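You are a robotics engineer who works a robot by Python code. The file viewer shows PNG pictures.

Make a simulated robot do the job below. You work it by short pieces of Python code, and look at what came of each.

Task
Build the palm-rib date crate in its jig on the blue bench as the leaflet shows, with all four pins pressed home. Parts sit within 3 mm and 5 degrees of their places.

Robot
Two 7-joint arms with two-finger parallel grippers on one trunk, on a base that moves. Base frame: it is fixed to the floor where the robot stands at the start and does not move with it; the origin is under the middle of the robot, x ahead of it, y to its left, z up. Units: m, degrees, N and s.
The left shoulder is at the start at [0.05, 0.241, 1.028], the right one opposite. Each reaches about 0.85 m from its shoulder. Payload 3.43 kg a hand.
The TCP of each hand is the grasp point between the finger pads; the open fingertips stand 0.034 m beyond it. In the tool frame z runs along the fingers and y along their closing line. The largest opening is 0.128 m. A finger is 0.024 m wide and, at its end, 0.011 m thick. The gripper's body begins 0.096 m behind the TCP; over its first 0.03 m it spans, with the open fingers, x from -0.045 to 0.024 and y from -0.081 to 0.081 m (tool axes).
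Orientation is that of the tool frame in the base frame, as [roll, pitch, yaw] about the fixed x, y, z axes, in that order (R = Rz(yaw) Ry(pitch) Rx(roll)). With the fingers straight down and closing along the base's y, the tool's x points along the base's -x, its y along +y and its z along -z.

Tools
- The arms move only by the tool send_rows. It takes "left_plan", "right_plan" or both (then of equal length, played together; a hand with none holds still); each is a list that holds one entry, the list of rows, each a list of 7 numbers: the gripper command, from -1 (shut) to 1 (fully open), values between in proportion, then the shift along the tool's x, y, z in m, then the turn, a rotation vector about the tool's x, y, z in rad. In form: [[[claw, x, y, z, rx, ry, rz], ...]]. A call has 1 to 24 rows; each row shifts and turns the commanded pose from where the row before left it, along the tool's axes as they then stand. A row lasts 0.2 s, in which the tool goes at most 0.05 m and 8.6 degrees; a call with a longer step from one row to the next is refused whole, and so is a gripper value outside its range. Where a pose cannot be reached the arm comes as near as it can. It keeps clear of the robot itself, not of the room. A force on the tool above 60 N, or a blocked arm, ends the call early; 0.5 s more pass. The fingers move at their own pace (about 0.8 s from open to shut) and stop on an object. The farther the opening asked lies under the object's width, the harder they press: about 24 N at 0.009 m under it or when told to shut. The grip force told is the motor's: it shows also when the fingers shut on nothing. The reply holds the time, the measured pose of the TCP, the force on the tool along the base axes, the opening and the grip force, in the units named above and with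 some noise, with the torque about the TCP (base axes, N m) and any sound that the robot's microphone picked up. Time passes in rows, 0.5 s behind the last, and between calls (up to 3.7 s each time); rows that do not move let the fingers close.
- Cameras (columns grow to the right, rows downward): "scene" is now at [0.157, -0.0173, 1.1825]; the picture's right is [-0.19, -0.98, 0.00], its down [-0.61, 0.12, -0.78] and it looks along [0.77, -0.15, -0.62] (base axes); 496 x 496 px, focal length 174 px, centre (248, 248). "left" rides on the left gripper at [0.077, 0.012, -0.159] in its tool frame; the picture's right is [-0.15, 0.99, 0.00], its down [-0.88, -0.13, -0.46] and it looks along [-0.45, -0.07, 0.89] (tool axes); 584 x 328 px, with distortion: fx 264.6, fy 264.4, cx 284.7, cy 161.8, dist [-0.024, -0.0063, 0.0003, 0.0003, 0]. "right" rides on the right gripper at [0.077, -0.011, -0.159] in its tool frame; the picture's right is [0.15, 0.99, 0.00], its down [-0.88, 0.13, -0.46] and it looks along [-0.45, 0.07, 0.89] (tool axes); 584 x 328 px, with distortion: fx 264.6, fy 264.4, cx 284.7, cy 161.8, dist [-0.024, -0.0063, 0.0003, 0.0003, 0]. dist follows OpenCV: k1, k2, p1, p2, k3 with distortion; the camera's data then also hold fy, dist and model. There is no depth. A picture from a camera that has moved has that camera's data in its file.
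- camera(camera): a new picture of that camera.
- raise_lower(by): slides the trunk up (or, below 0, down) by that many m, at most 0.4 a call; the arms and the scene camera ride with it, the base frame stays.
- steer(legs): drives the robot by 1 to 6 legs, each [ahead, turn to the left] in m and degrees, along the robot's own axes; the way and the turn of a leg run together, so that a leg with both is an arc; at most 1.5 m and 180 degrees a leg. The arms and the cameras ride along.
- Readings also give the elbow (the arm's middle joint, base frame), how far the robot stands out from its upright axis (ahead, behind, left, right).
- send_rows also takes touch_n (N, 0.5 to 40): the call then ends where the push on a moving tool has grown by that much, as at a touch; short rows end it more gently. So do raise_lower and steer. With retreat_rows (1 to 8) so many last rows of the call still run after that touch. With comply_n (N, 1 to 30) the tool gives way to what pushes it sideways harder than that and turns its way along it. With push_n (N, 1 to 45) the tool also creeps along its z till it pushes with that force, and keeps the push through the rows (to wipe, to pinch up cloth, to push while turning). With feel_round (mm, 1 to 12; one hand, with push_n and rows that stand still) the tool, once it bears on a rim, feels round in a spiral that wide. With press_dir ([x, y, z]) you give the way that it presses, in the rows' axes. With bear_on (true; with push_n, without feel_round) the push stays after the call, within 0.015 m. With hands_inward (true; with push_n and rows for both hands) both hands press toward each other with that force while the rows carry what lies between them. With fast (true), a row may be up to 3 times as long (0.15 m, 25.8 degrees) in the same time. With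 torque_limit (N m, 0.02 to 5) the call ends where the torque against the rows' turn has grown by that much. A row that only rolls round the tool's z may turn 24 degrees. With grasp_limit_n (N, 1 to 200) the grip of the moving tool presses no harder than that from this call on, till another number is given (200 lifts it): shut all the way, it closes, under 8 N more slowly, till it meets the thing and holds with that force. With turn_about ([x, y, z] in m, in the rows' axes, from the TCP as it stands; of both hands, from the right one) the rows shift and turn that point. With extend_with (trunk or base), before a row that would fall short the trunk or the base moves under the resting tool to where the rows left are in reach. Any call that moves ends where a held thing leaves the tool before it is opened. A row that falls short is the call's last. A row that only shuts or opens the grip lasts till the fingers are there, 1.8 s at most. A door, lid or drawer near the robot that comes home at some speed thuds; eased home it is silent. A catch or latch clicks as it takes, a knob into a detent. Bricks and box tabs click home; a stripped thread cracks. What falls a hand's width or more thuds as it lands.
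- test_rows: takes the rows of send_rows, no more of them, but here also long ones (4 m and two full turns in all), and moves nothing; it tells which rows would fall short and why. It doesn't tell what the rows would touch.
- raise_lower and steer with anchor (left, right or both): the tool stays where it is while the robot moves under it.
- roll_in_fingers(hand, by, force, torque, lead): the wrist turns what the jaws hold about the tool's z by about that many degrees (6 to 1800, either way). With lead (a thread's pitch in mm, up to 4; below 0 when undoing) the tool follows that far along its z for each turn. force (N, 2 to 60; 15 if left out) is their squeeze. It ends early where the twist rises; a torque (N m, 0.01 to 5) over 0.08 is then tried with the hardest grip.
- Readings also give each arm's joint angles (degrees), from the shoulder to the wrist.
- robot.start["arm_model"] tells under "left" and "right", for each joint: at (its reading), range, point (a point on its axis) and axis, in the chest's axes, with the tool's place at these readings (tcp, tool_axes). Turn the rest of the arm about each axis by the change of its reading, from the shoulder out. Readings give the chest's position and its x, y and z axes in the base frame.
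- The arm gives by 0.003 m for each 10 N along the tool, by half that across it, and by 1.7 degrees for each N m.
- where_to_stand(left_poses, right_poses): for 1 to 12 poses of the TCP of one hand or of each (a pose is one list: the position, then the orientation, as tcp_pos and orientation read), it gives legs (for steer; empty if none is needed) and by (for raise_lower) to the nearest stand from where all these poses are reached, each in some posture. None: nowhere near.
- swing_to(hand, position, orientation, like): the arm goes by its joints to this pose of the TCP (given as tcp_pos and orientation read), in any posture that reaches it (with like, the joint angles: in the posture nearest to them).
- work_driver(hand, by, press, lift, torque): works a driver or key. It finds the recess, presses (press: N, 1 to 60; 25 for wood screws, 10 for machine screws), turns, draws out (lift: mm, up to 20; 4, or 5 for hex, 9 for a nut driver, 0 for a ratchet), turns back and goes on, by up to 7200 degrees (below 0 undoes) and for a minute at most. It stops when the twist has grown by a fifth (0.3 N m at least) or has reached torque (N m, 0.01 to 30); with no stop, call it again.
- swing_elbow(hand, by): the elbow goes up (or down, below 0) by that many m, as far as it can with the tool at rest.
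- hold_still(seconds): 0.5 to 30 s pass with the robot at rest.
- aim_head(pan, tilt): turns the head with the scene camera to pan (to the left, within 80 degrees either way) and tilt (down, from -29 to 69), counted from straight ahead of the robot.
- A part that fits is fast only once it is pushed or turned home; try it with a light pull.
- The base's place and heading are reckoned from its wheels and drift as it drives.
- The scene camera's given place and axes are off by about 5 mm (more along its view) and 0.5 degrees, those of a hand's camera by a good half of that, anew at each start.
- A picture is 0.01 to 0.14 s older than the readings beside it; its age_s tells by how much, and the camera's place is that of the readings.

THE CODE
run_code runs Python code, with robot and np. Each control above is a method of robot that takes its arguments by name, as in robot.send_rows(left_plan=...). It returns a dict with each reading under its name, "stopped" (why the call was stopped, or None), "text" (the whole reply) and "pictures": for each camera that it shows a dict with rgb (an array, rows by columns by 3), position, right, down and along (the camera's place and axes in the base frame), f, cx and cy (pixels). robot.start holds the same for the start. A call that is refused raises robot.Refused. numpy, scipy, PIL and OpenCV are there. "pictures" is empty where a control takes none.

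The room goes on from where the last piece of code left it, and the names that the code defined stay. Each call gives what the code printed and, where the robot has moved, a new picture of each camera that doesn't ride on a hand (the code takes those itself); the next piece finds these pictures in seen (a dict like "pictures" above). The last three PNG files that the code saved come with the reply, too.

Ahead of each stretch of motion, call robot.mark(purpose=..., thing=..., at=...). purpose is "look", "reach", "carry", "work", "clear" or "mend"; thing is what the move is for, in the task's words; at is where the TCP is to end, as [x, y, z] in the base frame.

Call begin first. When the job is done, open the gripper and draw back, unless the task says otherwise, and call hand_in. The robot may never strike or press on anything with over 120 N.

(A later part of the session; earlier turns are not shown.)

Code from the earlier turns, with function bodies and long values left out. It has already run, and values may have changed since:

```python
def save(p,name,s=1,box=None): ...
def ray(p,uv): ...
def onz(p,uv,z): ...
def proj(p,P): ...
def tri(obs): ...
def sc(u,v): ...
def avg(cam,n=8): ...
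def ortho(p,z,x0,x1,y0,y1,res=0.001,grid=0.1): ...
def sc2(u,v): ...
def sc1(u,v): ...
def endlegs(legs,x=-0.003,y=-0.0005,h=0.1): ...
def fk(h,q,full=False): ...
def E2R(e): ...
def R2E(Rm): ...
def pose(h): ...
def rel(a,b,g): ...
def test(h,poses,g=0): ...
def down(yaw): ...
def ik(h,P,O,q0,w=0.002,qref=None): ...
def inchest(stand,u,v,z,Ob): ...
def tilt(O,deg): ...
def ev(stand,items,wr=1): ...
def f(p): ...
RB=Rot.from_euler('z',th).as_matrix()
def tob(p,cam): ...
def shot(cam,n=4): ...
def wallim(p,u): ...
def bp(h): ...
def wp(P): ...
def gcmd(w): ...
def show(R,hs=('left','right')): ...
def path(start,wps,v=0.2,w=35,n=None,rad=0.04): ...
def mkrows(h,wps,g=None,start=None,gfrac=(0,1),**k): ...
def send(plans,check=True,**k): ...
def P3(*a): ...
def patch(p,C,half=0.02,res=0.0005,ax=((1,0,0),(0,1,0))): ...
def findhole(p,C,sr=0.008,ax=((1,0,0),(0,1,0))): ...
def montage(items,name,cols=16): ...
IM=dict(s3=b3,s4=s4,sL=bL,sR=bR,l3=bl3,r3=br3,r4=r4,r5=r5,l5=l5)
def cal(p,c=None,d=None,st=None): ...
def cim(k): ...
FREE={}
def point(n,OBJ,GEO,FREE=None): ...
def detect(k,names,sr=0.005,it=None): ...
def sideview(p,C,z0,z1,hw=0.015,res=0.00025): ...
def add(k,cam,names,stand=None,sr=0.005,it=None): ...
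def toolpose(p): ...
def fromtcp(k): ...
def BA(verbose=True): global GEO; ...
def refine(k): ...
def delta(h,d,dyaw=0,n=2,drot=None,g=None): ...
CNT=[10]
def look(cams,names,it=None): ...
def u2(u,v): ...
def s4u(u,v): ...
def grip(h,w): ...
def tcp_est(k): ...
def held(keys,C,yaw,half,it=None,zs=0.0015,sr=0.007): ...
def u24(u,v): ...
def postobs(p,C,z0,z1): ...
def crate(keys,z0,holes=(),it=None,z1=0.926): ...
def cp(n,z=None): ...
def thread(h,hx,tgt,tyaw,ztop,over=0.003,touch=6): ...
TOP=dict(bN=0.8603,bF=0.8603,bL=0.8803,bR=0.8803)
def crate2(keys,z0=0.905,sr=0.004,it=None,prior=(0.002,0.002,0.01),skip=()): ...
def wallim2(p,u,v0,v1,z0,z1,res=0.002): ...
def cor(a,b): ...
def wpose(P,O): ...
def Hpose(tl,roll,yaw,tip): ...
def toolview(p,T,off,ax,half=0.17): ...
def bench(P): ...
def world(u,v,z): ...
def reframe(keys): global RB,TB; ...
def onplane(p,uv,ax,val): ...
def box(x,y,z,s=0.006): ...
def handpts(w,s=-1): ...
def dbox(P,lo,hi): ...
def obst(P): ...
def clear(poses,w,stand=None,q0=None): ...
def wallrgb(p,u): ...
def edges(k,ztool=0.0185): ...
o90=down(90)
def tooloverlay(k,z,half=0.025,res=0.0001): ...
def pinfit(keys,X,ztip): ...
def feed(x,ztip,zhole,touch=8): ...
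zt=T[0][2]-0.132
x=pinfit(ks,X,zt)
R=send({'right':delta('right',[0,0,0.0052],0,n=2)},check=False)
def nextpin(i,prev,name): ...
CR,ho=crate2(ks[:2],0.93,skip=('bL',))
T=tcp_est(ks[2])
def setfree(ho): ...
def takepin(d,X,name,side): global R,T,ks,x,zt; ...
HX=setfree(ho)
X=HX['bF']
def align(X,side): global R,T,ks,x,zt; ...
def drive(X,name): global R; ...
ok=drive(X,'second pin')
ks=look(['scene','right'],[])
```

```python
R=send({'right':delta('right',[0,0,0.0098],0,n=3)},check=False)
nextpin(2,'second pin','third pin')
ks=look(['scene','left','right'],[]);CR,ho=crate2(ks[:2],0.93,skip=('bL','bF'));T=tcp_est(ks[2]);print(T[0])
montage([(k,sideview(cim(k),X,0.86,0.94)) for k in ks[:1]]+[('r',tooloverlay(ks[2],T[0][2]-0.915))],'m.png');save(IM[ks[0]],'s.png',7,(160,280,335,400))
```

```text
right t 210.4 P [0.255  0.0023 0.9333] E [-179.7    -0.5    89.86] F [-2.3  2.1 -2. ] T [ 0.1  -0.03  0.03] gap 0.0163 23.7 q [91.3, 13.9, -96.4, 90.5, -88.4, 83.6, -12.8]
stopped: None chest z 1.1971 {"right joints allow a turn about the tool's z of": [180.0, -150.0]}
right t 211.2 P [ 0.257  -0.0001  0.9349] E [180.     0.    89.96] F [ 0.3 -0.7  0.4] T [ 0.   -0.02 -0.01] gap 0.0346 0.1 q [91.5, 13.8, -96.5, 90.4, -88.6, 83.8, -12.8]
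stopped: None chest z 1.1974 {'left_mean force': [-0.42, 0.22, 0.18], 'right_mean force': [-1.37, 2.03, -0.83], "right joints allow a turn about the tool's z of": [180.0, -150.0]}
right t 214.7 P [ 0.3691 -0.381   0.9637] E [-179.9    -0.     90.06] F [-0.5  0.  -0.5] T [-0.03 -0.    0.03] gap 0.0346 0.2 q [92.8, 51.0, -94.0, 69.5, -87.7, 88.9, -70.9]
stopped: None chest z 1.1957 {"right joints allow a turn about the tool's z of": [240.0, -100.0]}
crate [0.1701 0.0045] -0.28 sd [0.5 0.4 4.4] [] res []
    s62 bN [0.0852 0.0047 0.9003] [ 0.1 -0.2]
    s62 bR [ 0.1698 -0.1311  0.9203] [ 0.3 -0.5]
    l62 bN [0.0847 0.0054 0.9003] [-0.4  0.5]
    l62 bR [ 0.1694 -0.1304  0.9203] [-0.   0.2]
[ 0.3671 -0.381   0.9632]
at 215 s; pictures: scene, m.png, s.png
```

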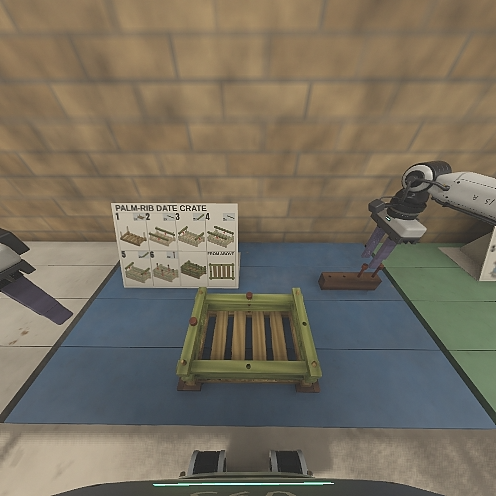

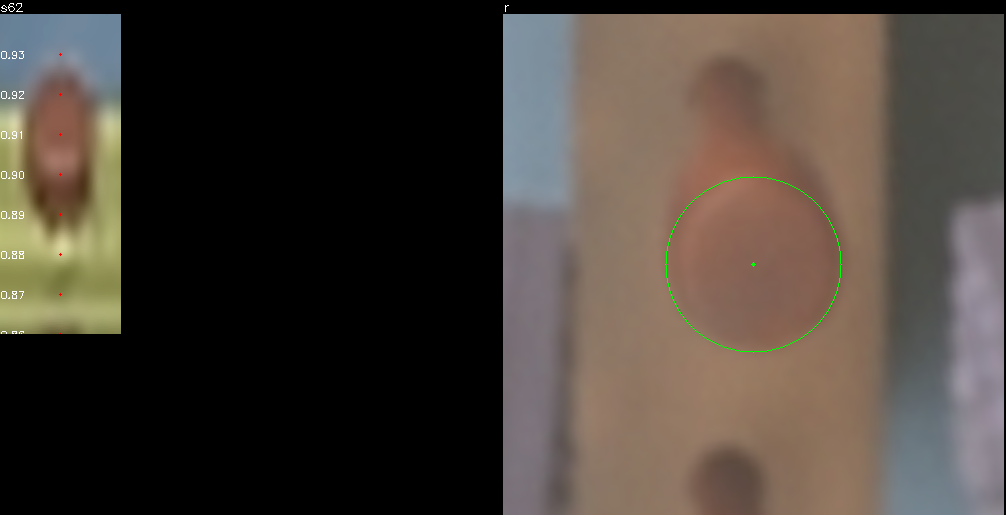

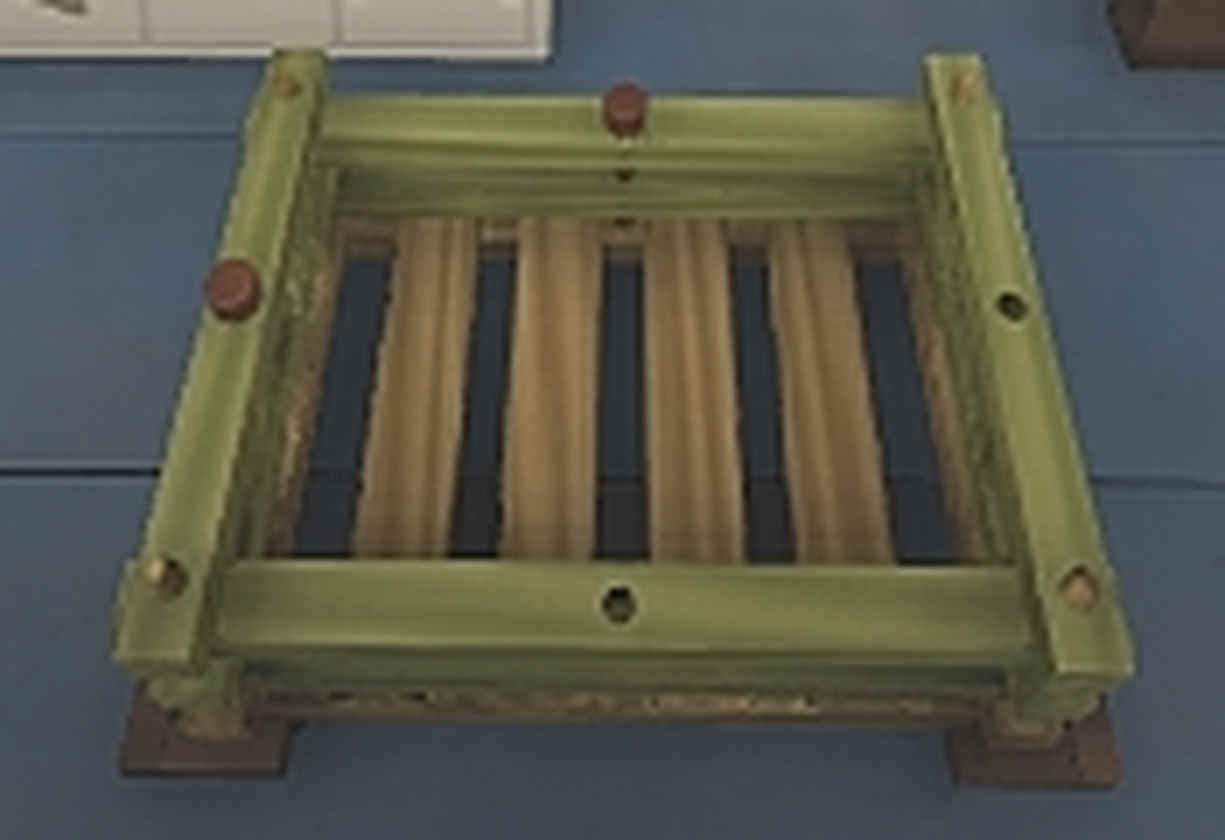

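```python
def takepin(d,X,name,side,yaw=90):
    global R,ks,T,zt,x
    p0,o0=bp('right')
    R=send({'right':mkrows('right',[(p0+d,down(90))],v=0.06)+[[-1,0,0,0,0,0,0]]});assert 0.014<R['right_finger_gap']<0.020
    kg=look(['right'],[])[0];zg=(tcp_est(kg)[0][2]+bp('right')[0][2])/2;L=0.132+zg-0.9377;print('L',L)
    robot.mark(purpose='carry',thing=name,at=wp(X+[0,0,0.036]))
    p0,o0=bp('right');tgt=P3(X[0],X[1],X[2]+L+0.008)
    R=send({'right':mkrows('right',[(P3(p0[0],p0[1],1.094),o0),(P3(tgt[0],tgt[1],1.088),down(yaw)),(tgt,down(yaw))],v=0.18,rad=0.03)})
    ks=look(['scene','left','right'],[n for n in FREE if n[1]!=side]);T=tcp_est(ks[2]);print(T[0],R2E(T[1]))
    zt=T[0][2]-L;x=pinfit(ks,X,zt)
    montage([(k,sideview(cim(k),X,X[2]-0.025,X[2]+0.125)) for k in ks],'m.png');save(IM[ks[2]],'r.png',2)
HX=setfree(ho);X=HX['bN']
t=test('right',[(world(0.369,-0.381,0.938),RB@o90),(world(0.369,-0.381,1.094),RB@o90),(world(X[0],X[1],1.088),RB@down(135)),(world(X[0],X[1],0.925),RB@down(135))])['text'];print(t);assert 'every row' in t
takepin(P3(0.0007,0.0,0.9385-0.9634),X,'third pin','N',135)
```

```text
every row is in reach
right t 216.4 P [ 0.3694 -0.3796  0.9393] E [180.     0.    89.96] F [-0.6  0.6  0. ] T [ 0.01 -0.02 -0.03] gap 0.0164 23.8 q [90.1, 50.6, -94.4, 69.2, -88.4, 86.0, -70.9]
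stopped: None chest z 1.1957 {"right joints allow a turn about the tool's z of": [240.0, -100.0]}
L 0.13358285429447347
right t 220.9 P [0.0849 0.0036 1.0434] E [-179.8    -0.2   134.66] F [-0.1  0.4  0.3] T [-0.02 -0.    0.  ] gap 0.0164 23.8 q [106.3, 14.1, -86.6, 120.9, -72.4, 88.0, -27.0]
stopped: None chest z 1.1974 {"right joints allow a turn about the tool's z of": [260.0, -150.0]}
 refine l64 1 dev [-0.   0.2 -0.1 -0.2 -0.1 -0.1] res 0.0
[0.0855 0.0058 1.044 ] [-179.8662   -0.2622  134.645 ]
   s64 [ 0.01 -1.  ] [1.2, None, -5.9, -5.7, -5.6]
   l64 [-1.   -0.05] [0.6, 0.6, 0.8, 1.0, 0.6]
   r64 [-0.61 -0.79] [-0.8, -0.3, 0.5, 0.4, 1.3]
tip off mm [-0.7  1.1] lean deg [-0.38  0.27]
at 221 s; pictures: scene, m.png, r.png
```

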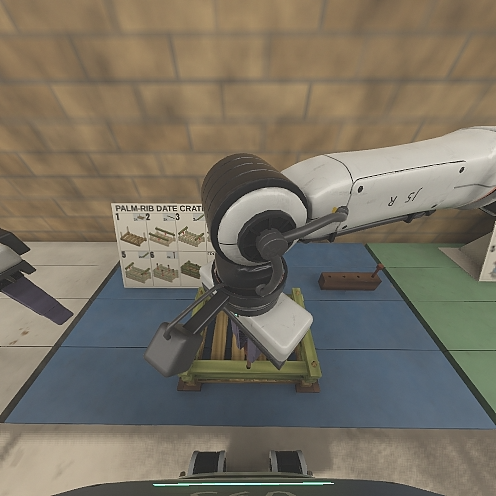

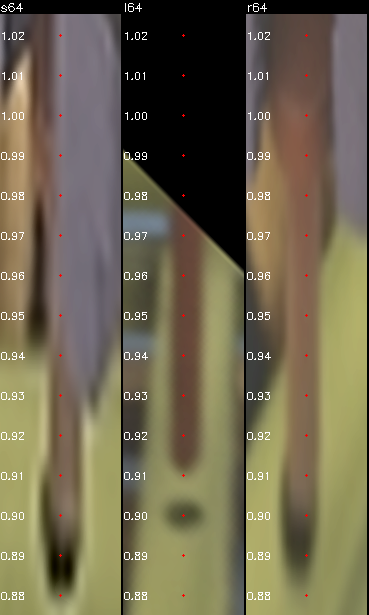

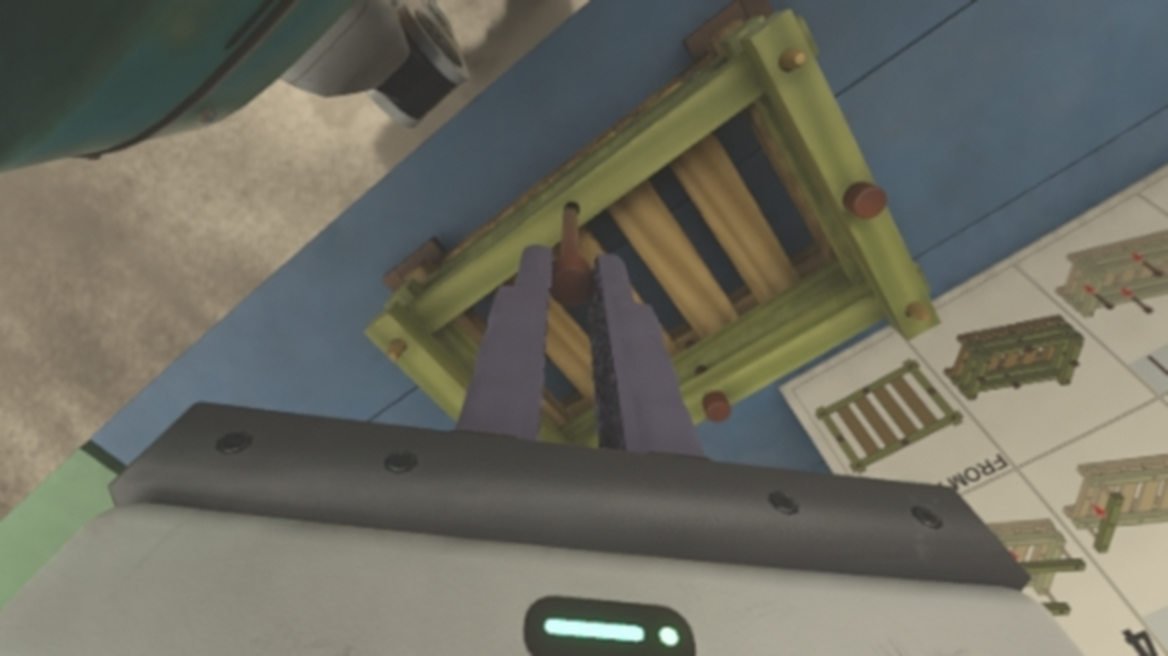

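```python
x=P3(-0.0005,-0.0010,-0.004,0)
ok=drive(X,'third pin');print(ok)
ks=look(['left','right'],[]);print(tcp_est(ks[1])[0]);montage([(k,sideview(cim(k),X,0.81,0.96)) for k in ks]+[('r',tooloverlay(ks[1],0.023)[::2,::2])],'m.png')
```

```text
right t 226.1 P [0.0861 0.0049 0.9379] E [-179.6    -0.3   134.76] F [-2.1 -1.3  9.1] T [-0.07  0.13  0.02] gap 0.0164 24.0 q [96.7, 12.3, -100.1, 122.5, -88.6, 79.0, -24.6]
stopped: None chest z 1.1972 {"right joints allow a turn about the tool's z of": [190.0, -140.0], 'heard': 'snap'}
left 1.7145705526244726e-05
right t 227.5 P [0.0851 0.0058 0.9343] E [-179.7    -0.2   134.76] F [-1.9 -1.9 18.3] T [-0.12  0.09 -0.01] gap 0.0164 23.9 q [96.3, 12.1, -100.5, 122.4, -89.3, 78.8, -24.5]
stopped: None chest z 1.1966 {'left_mean force': [0.11, -0.07, 0.01], 'right_mean force': [-2.24, -1.79, 15.54], "right joints allow a turn about the tool's z of": [190.0, -140.0]}
left -0.003582854294473692 ['snap', None]
True
[0.0861 0.0059 0.9339]
at 228 s; pictures: scene, m.png
```

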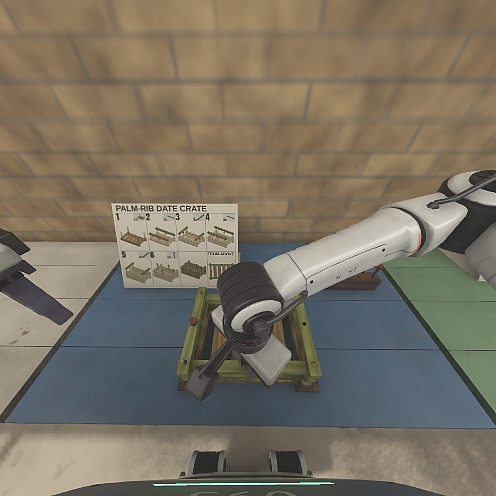

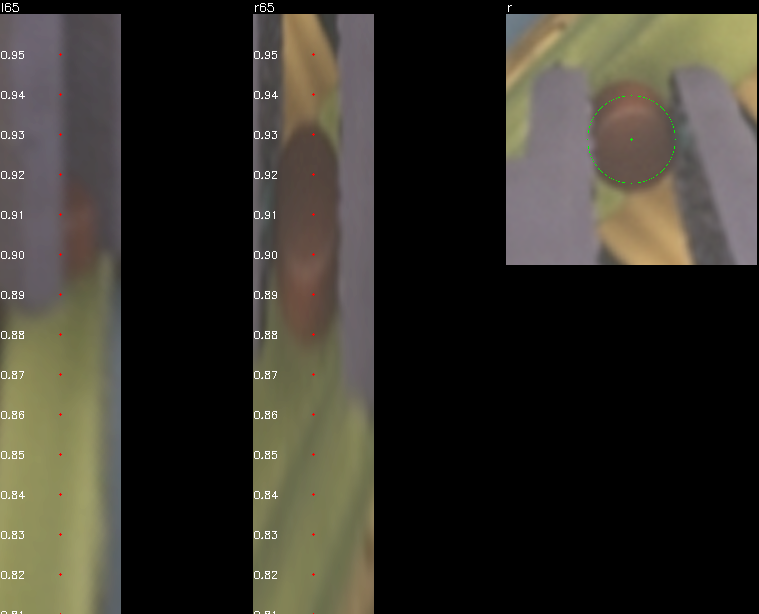

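```python
R=send({'right':delta('right',[0,0,0.0098],0,n=3)},check=False)
nextpin(3,'third pin','fourth pin')
ks=look(['scene','left','right'],[]);_,ho=crate2(ks[:2],0.93,skip=('bL','bF','bN'));T=tcp_est(ks[2]);print(T[0])
montage([(k,sideview(cim(k),X,0.86,0.94)) for k in ks[:2]]+[('r',tooloverlay(ks[2],T[0][2]-0.915))],'m.png');save(IM[ks[0]],'s.png',7,(160,280,335,400))
```

```text
right t 228.5 P [0.0864 0.0054 0.9352] E [-179.8    -0.4   134.86] F [-1.9  0.8 -4.3] T [ 0.05  0.16 -0.01] gap 0.0164 24.2 q [96.4, 12.4, -100.3, 122.5, -88.9, 78.9, -24.7]
stopped: None chest z 1.1973 {"right joints allow a turn about the tool's z of": [190.0, -140.0]}
right t 229.7 P [0.0867 0.0055 0.9353] E [-179.8    -0.5   134.76] F [ 0.3 -0.2  0.4] T [0.01 0.04 0.02] gap 0.0344 0.1 q [96.4, 12.4, -100.3, 122.4, -89.0, 78.9, -24.7]
stopped: None chest z 1.1975 {'left_mean force': [-0.07, 0.17, 0.25], 'right_mean force': [-0.35, -0.08, -1.06], "right joints allow a turn about the tool's z of": [190.0, -140.0]}
right t 233.7 P [ 0.3696 -0.4286  0.9712] E [179.2   -0.2   90.06] F [-0.8 -0.5  0.6] T [ 0.03 -0.02  0.02] gap 0.0344 0.1 q [95.3, 53.3, -97.3, 64.3, -85.9, 87.9, -78.6]
stopped: None chest z 1.1971 {"right joints allow a turn about the tool's z of": [250.0, -90.0]}
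crate [0.1704 0.0036] -0.21 sd [1.2 0.6 8.5] [] res []
    s66 bR [ 0.1699 -0.1311  0.9203] [0.  0.4]
    l66 bR [ 0.17   -0.132   0.9203] [ 0.  -0.5]
[ 0.3693 -0.4289  0.9715]
at 234 s; pictures: scene, m.png, s.png
```

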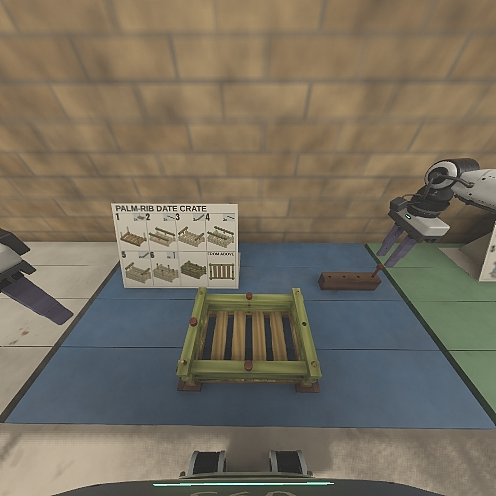

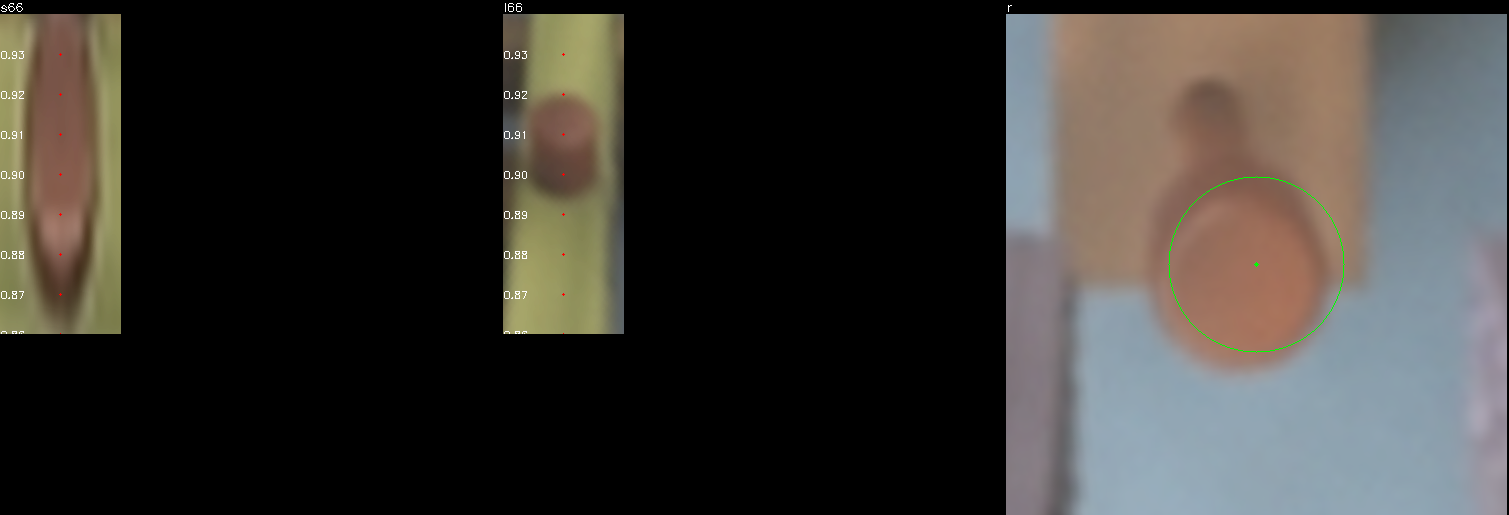

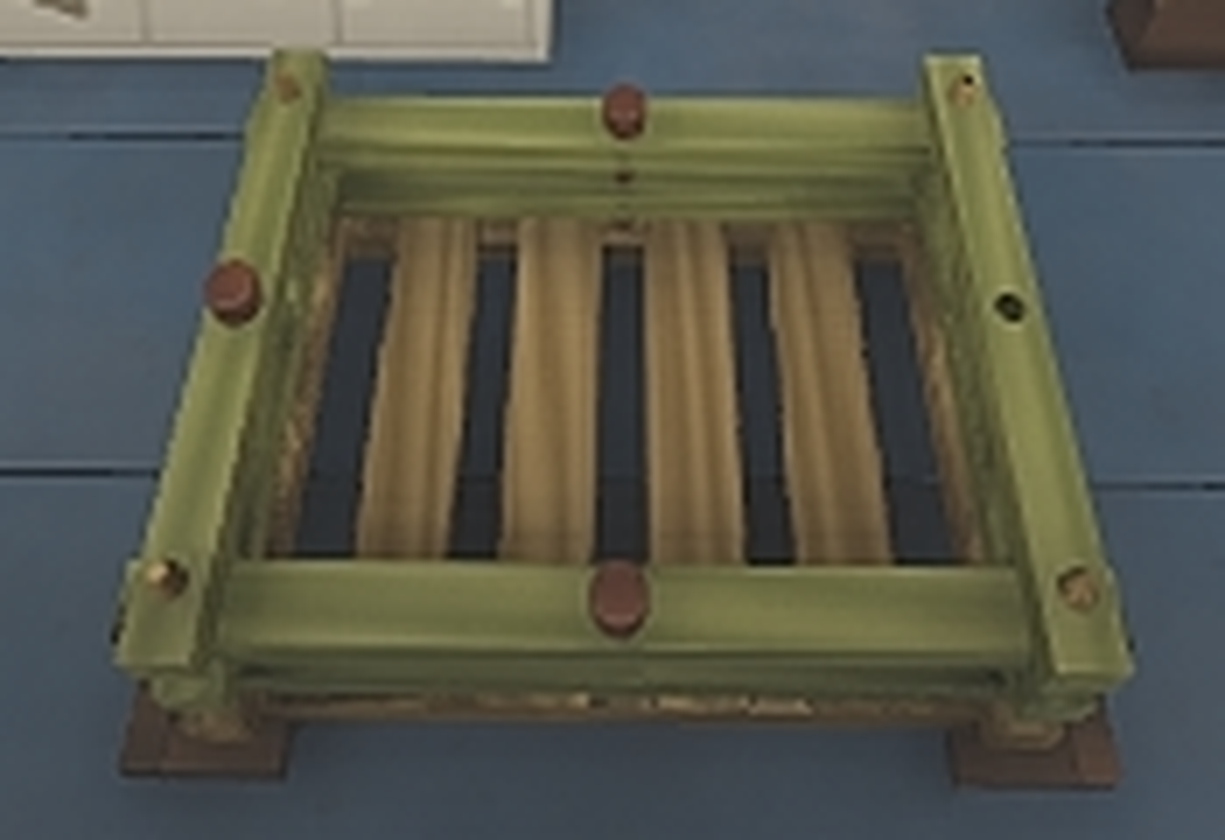

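```python
HX=setfree(ho);X=HX['bR']
takepin(P3(-0.0008,-0.002,0.938-0.9713),X,'fourth pin','R',90)
```

```text
right t 235.7 P [ 0.3692 -0.4319  0.9372] E [-179.6     0.6    90.06] F [0.4 0.1 0.4] T [0.05 0.03 0.02] gap 0.0165 24.0 q [91.6, 52.2, -97.9, 62.3, -86.4, 85.0, -79.5]
stopped: None chest z 1.1971 {"right joints allow a turn about the tool's z of": [250.0, -90.0]}
L 0.13113347206914439
right t 239.5 P [ 0.1656 -0.132   1.0588] E [179.9   -0.3   90.06] F [-0.5  0.3 -0.2] T [-0.02 -0.01  0.  ] gap 0.0165 23.0 q [110.7, 42.2, -93.1, 122.0, -71.4, 90.8, -9.8]
stopped: None chest z 1.1963 {"right joints allow a turn about the tool's z of": [210.0, -160.0]}
[ 0.1653 -0.1322  1.0572] [179.861   -0.3334  89.9999]
   s68 [-0.57 -0.82] [1.8, 2.0, 2.0, 2.2, 2.4]
   l68 [-0.98 -0.19] [4.3, 4.2, 4.1, None, None]
   r68 [-0.98 -0.22] [4.5, 4.4, 4.3, 4.6, 4.7]
tip off mm [-4.5  0.8] lean deg [-0.28 -0.27]
at 240 s; pictures: scene, m.png, r.png
```

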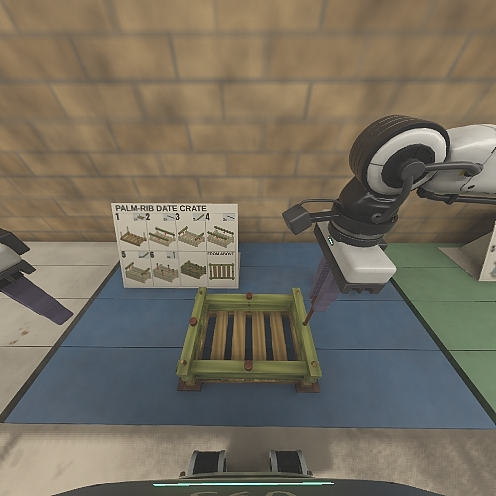

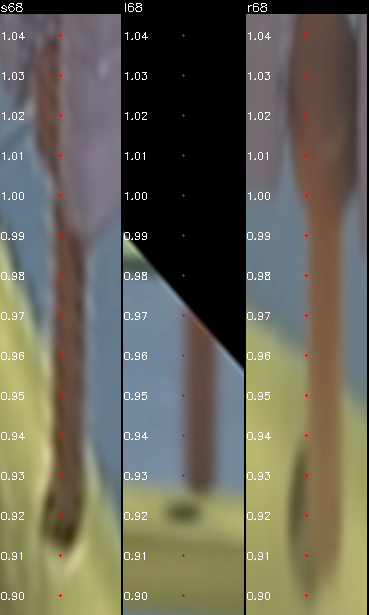

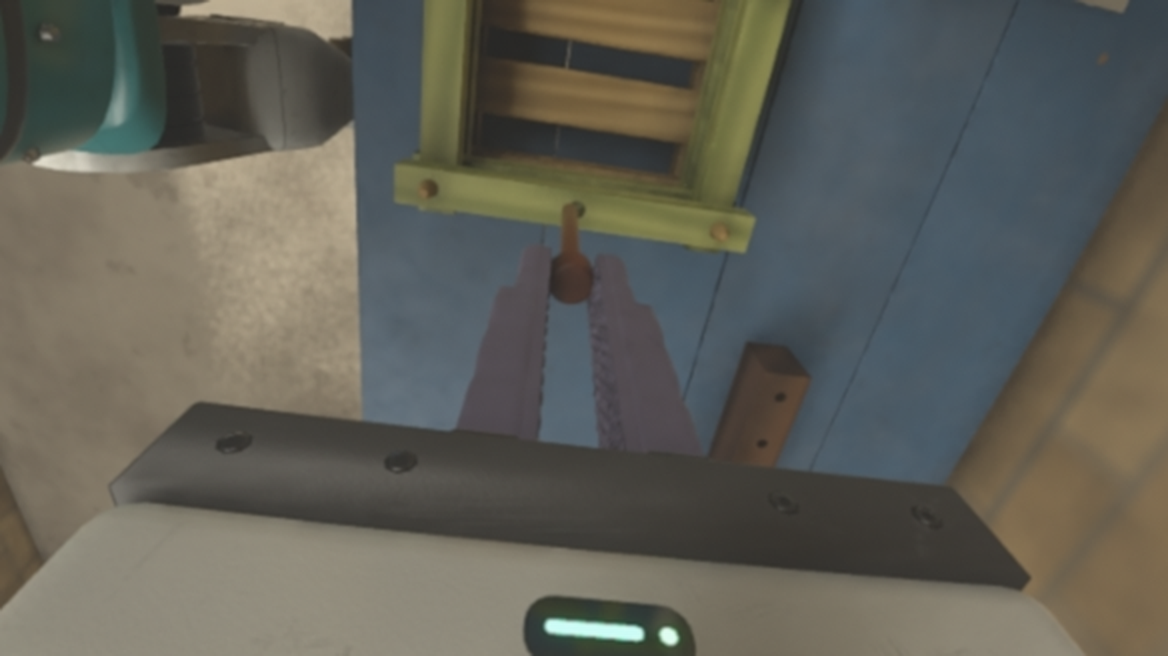

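```python
x[0]+=0.0001
align(X,'R')
```

```text
right t 240.4 P [ 0.1719 -0.1331  1.0566] E [179.9   -0.3   90.06] F [-0.7  0.3  1. ] T [ 0.01  0.   -0.01] gap 0.0165 24.0 q [110.4, 42.1, -93.3, 120.7, -71.9, 91.0, -11.0]
stopped: None chest z 1.1963 {"right joints allow a turn about the tool's z of": [210.0, -160.0]}
[ 0.1719 -0.1333  1.0572] [179.8749  -0.2302  89.8955]
   s69 [-0.57 -0.82] [-1.3, -1.4, -1.3, -0.9, -0.7]
   l69 [-0.98 -0.19] [-2.3, -2.2, -2.2, None, None]
   r69 [-0.99 -0.14] [-1.4, -1.7, -2.0, -1.8, -1.8]
tip off mm [2.1 0.2] lean deg [-0.22 -0.36]
at 240 s; pictures: scene, m.png
```

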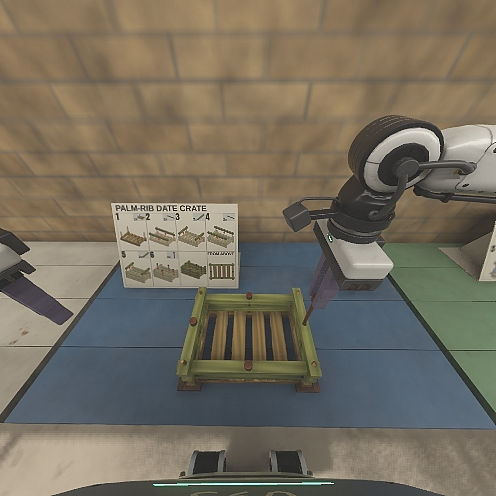

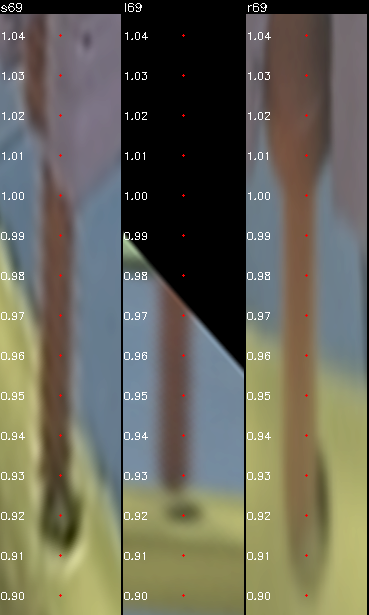

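```python
x[0]=0.0019
align(X,'R')
```

```text
right t 241.2 P [ 0.1703 -0.1332  1.0548] E [179.9   -0.3   90.06] F [ 0.  -0.2 -0.2] T [0.01 0.01 0.  ] gap 0.0165 24.0 q [110.2, 42.2, -93.4, 121.2, -72.1, 90.7, -10.7]
stopped: None chest z 1.1963 {"right joints allow a turn about the tool's z of": [210.0, -160.0]}
[ 0.171  -0.1329  1.0539] [179.7376  -0.3028  90.0685]
   s70 [-0.57 -0.82] [-0.6, -0.6, -0.5, -0.1, -0.0]
   l70 [-0.98 -0.19] [-1.0, -1.0, -1.0, -1.1, None]
   r70 [-0.99 -0.16] [-1.1, -1.2, -1.3, -1.0, -1.0]
tip off mm [ 1.2 -0.1] lean deg [-0.1  -0.36]
at 241 s; pictures: scene, m.png
```

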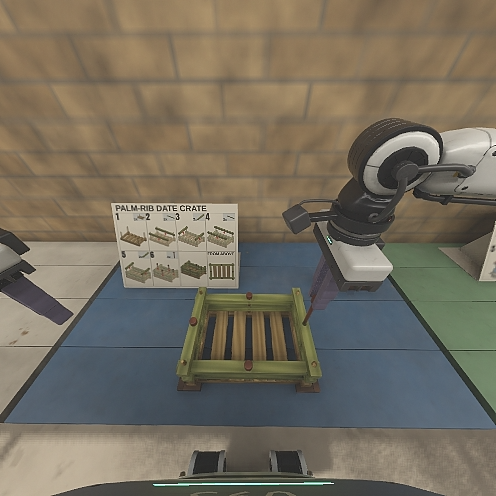

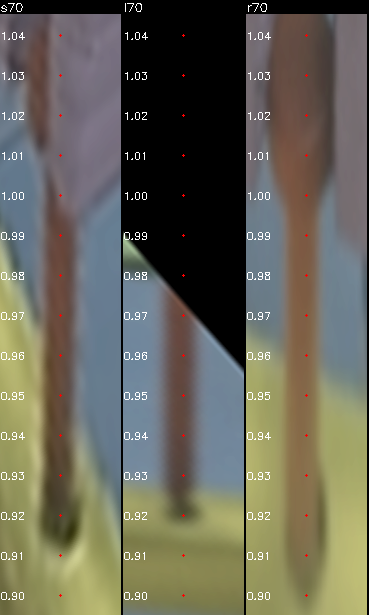

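```python
ok=drive(X,'fourth pin');print(ok)
ks=look(['left','right'],[]);print(tcp_est(ks[1])[0]);montage([(k,sideview(cim(k),X,0.81,0.96)) for k in ks]+[('r',tooloverlay(ks[1],0.021)[::2,::2])],'m.png')
```

```text
right t 246.1 P [ 0.1709 -0.1322  0.96  ] E [179.9   -0.3   90.06] F [-1.6 -1.5  8.4] T [-0.06  0.2   0.  ] gap 0.0165 24.3 q [100.4, 41.9, -101.5, 123.9, -86.0, 81.7, -8.4]
stopped: None chest z 1.1962 {"right joints allow a turn about the tool's z of": [180.0, -160.0]}
left 0.004566527930855324
right t 247.4 P [ 0.171  -0.1322  0.9538] E [179.8   -0.4   90.06] F [-3.9 -4.  20.2] T [-0.1   0.3  -0.01] gap 0.0167 24.2 q [99.6, 41.8, -102.0, 123.8, -87.1, 81.1, -8.3]
stopped: None chest z 1.1966 {'left_mean force': [-0.04, -0.06, 0.18], 'right_mean force': [-2.84, -1.18, 13.49], "right joints allow a turn about the tool's z of": [180.0, -160.0], 'heard': 'snap'}
left -0.0016334720691446591 [None, 'snap']
True
[ 0.1702 -0.1316  0.9533]
at 247 s; pictures: scene, m.png
```

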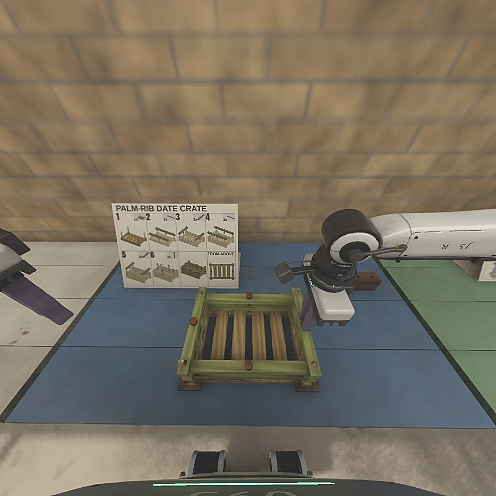

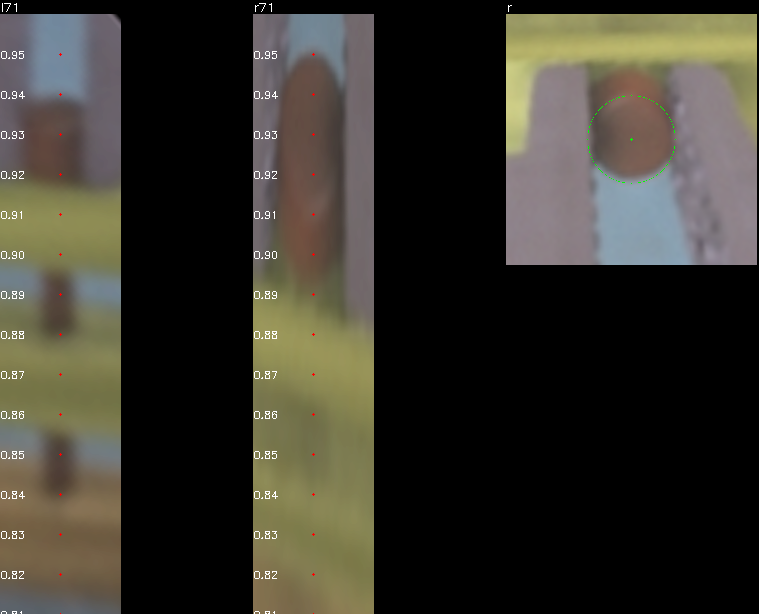

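```python
R=send({'right':delta('right',[0,0,0.0102],0,n=3)},check=False)
p0,o0=bp('right');te=P3(0.16,-0.34,1.07)
robot.mark(purpose='clear',thing='fourth pin',at=wp(te))
R=send({'right':[grip('right',0.036)]},check=False)
R=send({'right':mkrows('right',[(P3(p0[0],p0[1],1.01),o0),(te,down(90))],v=0.18,rad=0.03,g=1.0,gfrac=(0.3,1))})
FREE.clear();ks=look(['scene','left'],[])
it=[(k+' '+n,sideview(cim(k),cp(n),TOP[n]-0.04,TOP[n]+0.05)) for n in TOP for k in ks];montage(it,'m.png',8)
save(IM[ks[0]],'s.png',7,(160,275,335,400));save(IM[ks[1]],'l.png',5,(0,90,260,310))
```

```text
right t 248.3 P [ 0.1709 -0.1327  0.954 ] E [180.    -0.4   90.06] F [-0.9  1.5 -5.3] T [0.11 0.08 0.02] gap 0.0162 23.9 q [99.6, 42.1, -101.8, 124.1, -87.0, 81.2, -8.4]
stopped: None chest z 1.1959 {"right joints allow a turn about the tool's z of": [180.0, -160.0]}
right t 249.5 P [ 0.1711 -0.1327  0.9541] E [180.    -0.5   90.06] F [-0.3  0.6  0.8] T [ 0.01 -0.01  0.01] gap 0.0356 0.1 q [99.5, 42.1, -101.8, 124.1, -87.0, 81.2, -8.4]
stopped: None chest z 1.1961 {'left_mean force': [-0.02, 0.24, 0.1], 'right_mean force': [-0.46, 0.05, -0.32], "right joints allow a turn about the tool's z of": [180.0, -160.0]}
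right t 252.0 P [ 0.1579 -0.3373  1.0727] E [179.7    0.    89.76] F [ 0.8 -0.5 -0.2] T [0.02 0.   0.02] gap 0.128 0.2 q [112.8, 78.4, -91.9, 122.4, -75.1, 104.4, -43.2]
stopped: None chest z 1.1982 {"right joints allow a turn about the tool's z of": [210.0, -130.0]}
at 252 s; pictures: scene, m.png, s.png, l.png
```

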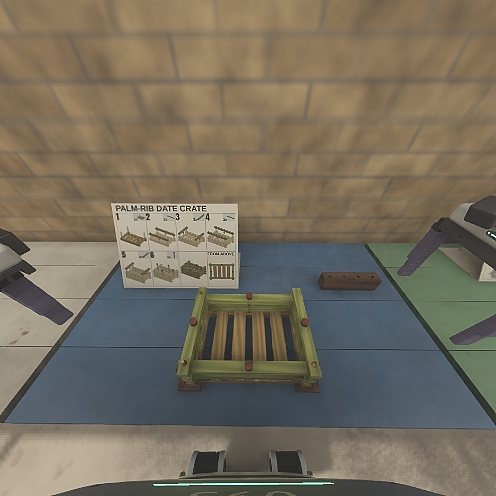

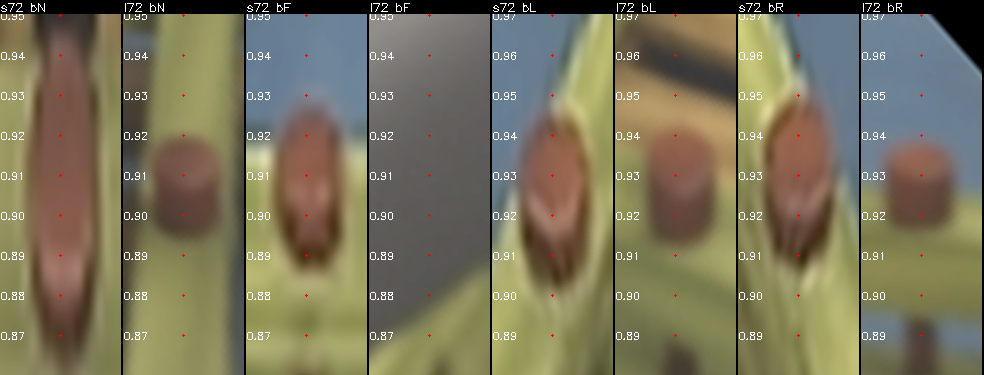

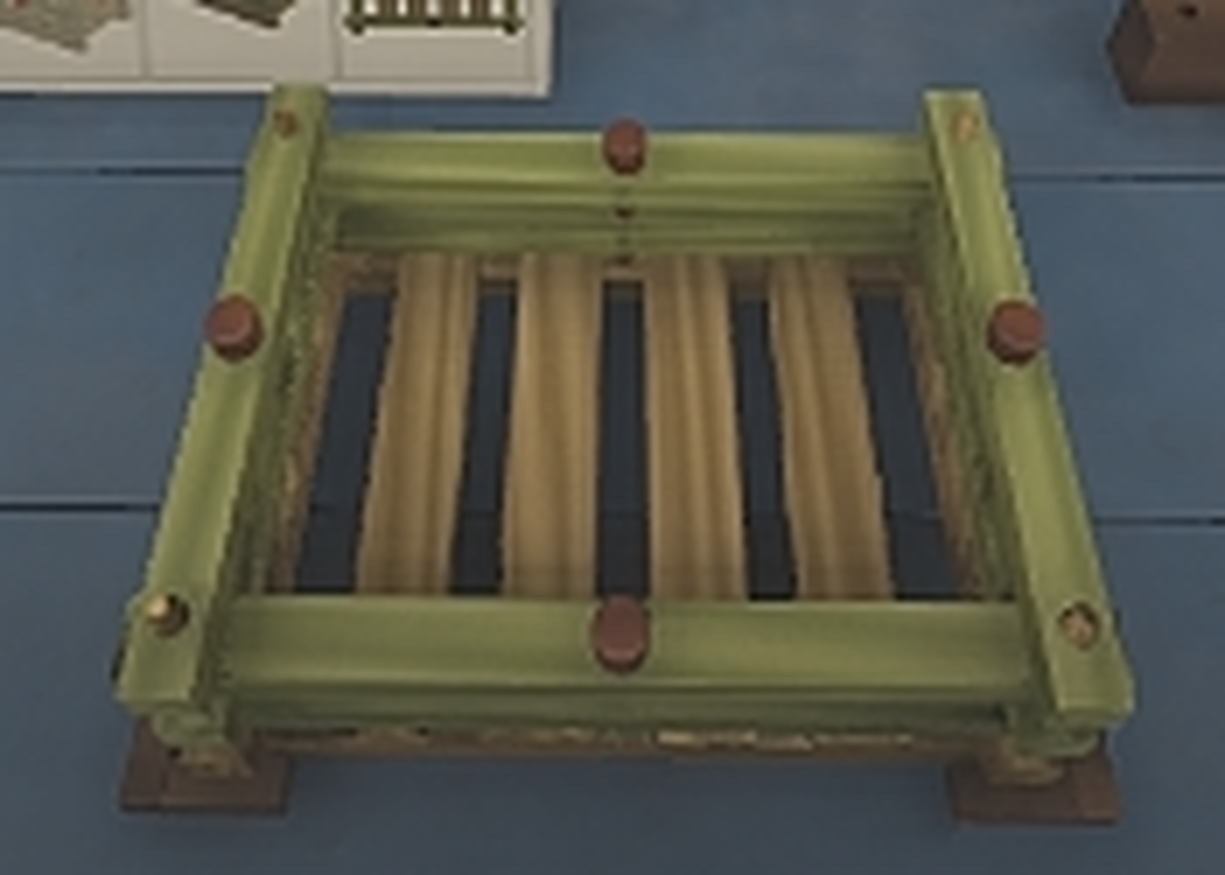

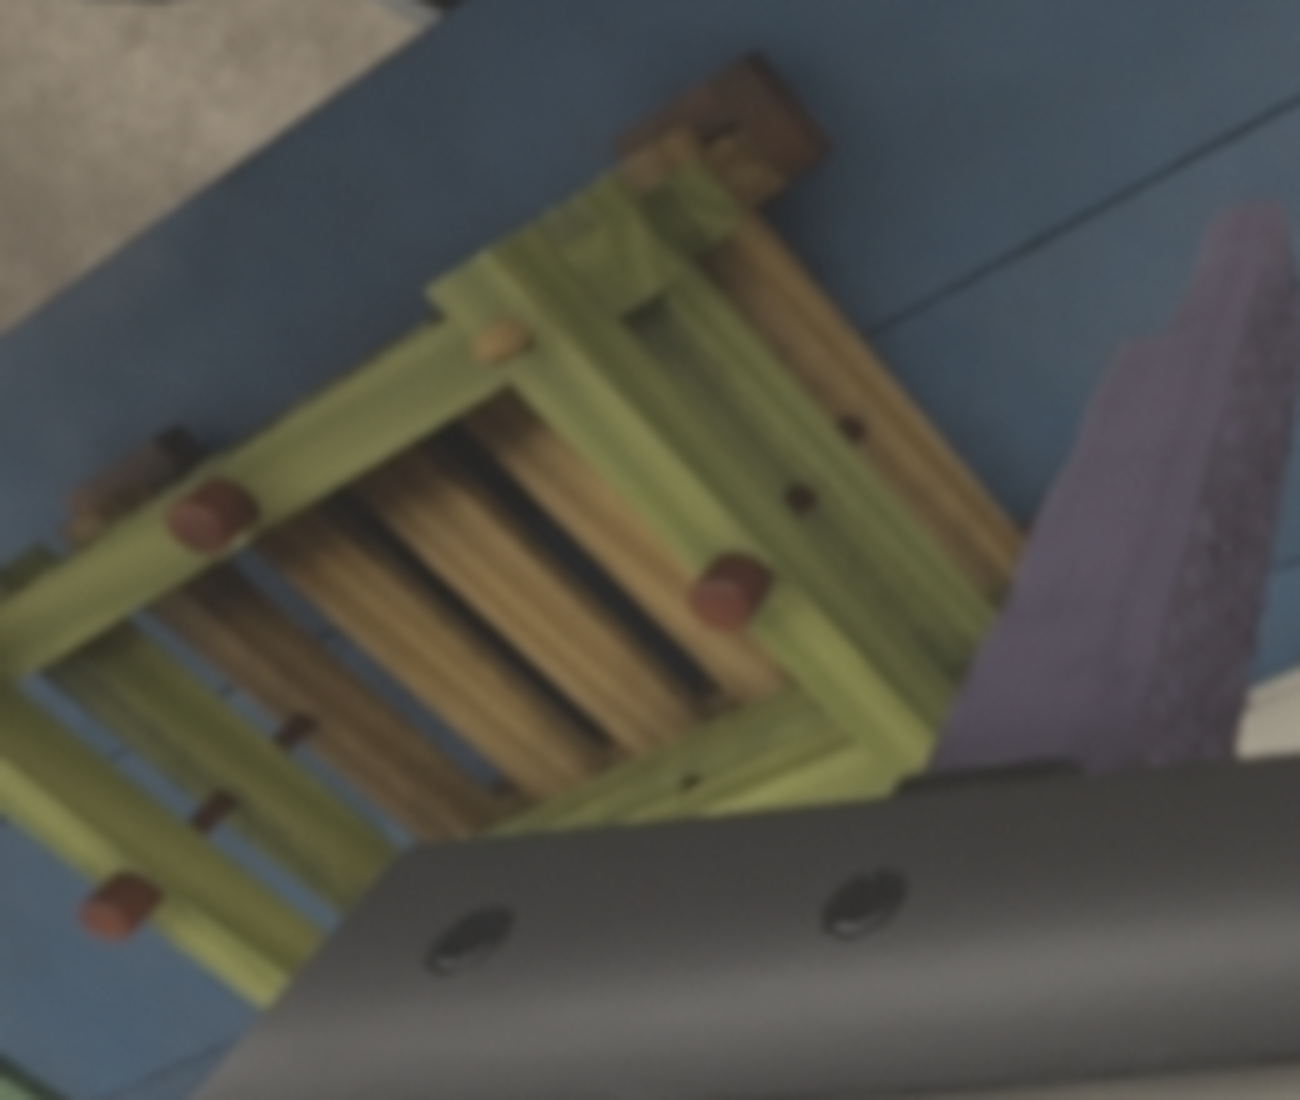

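Request:
hand_in()

```text
Handed in.
```

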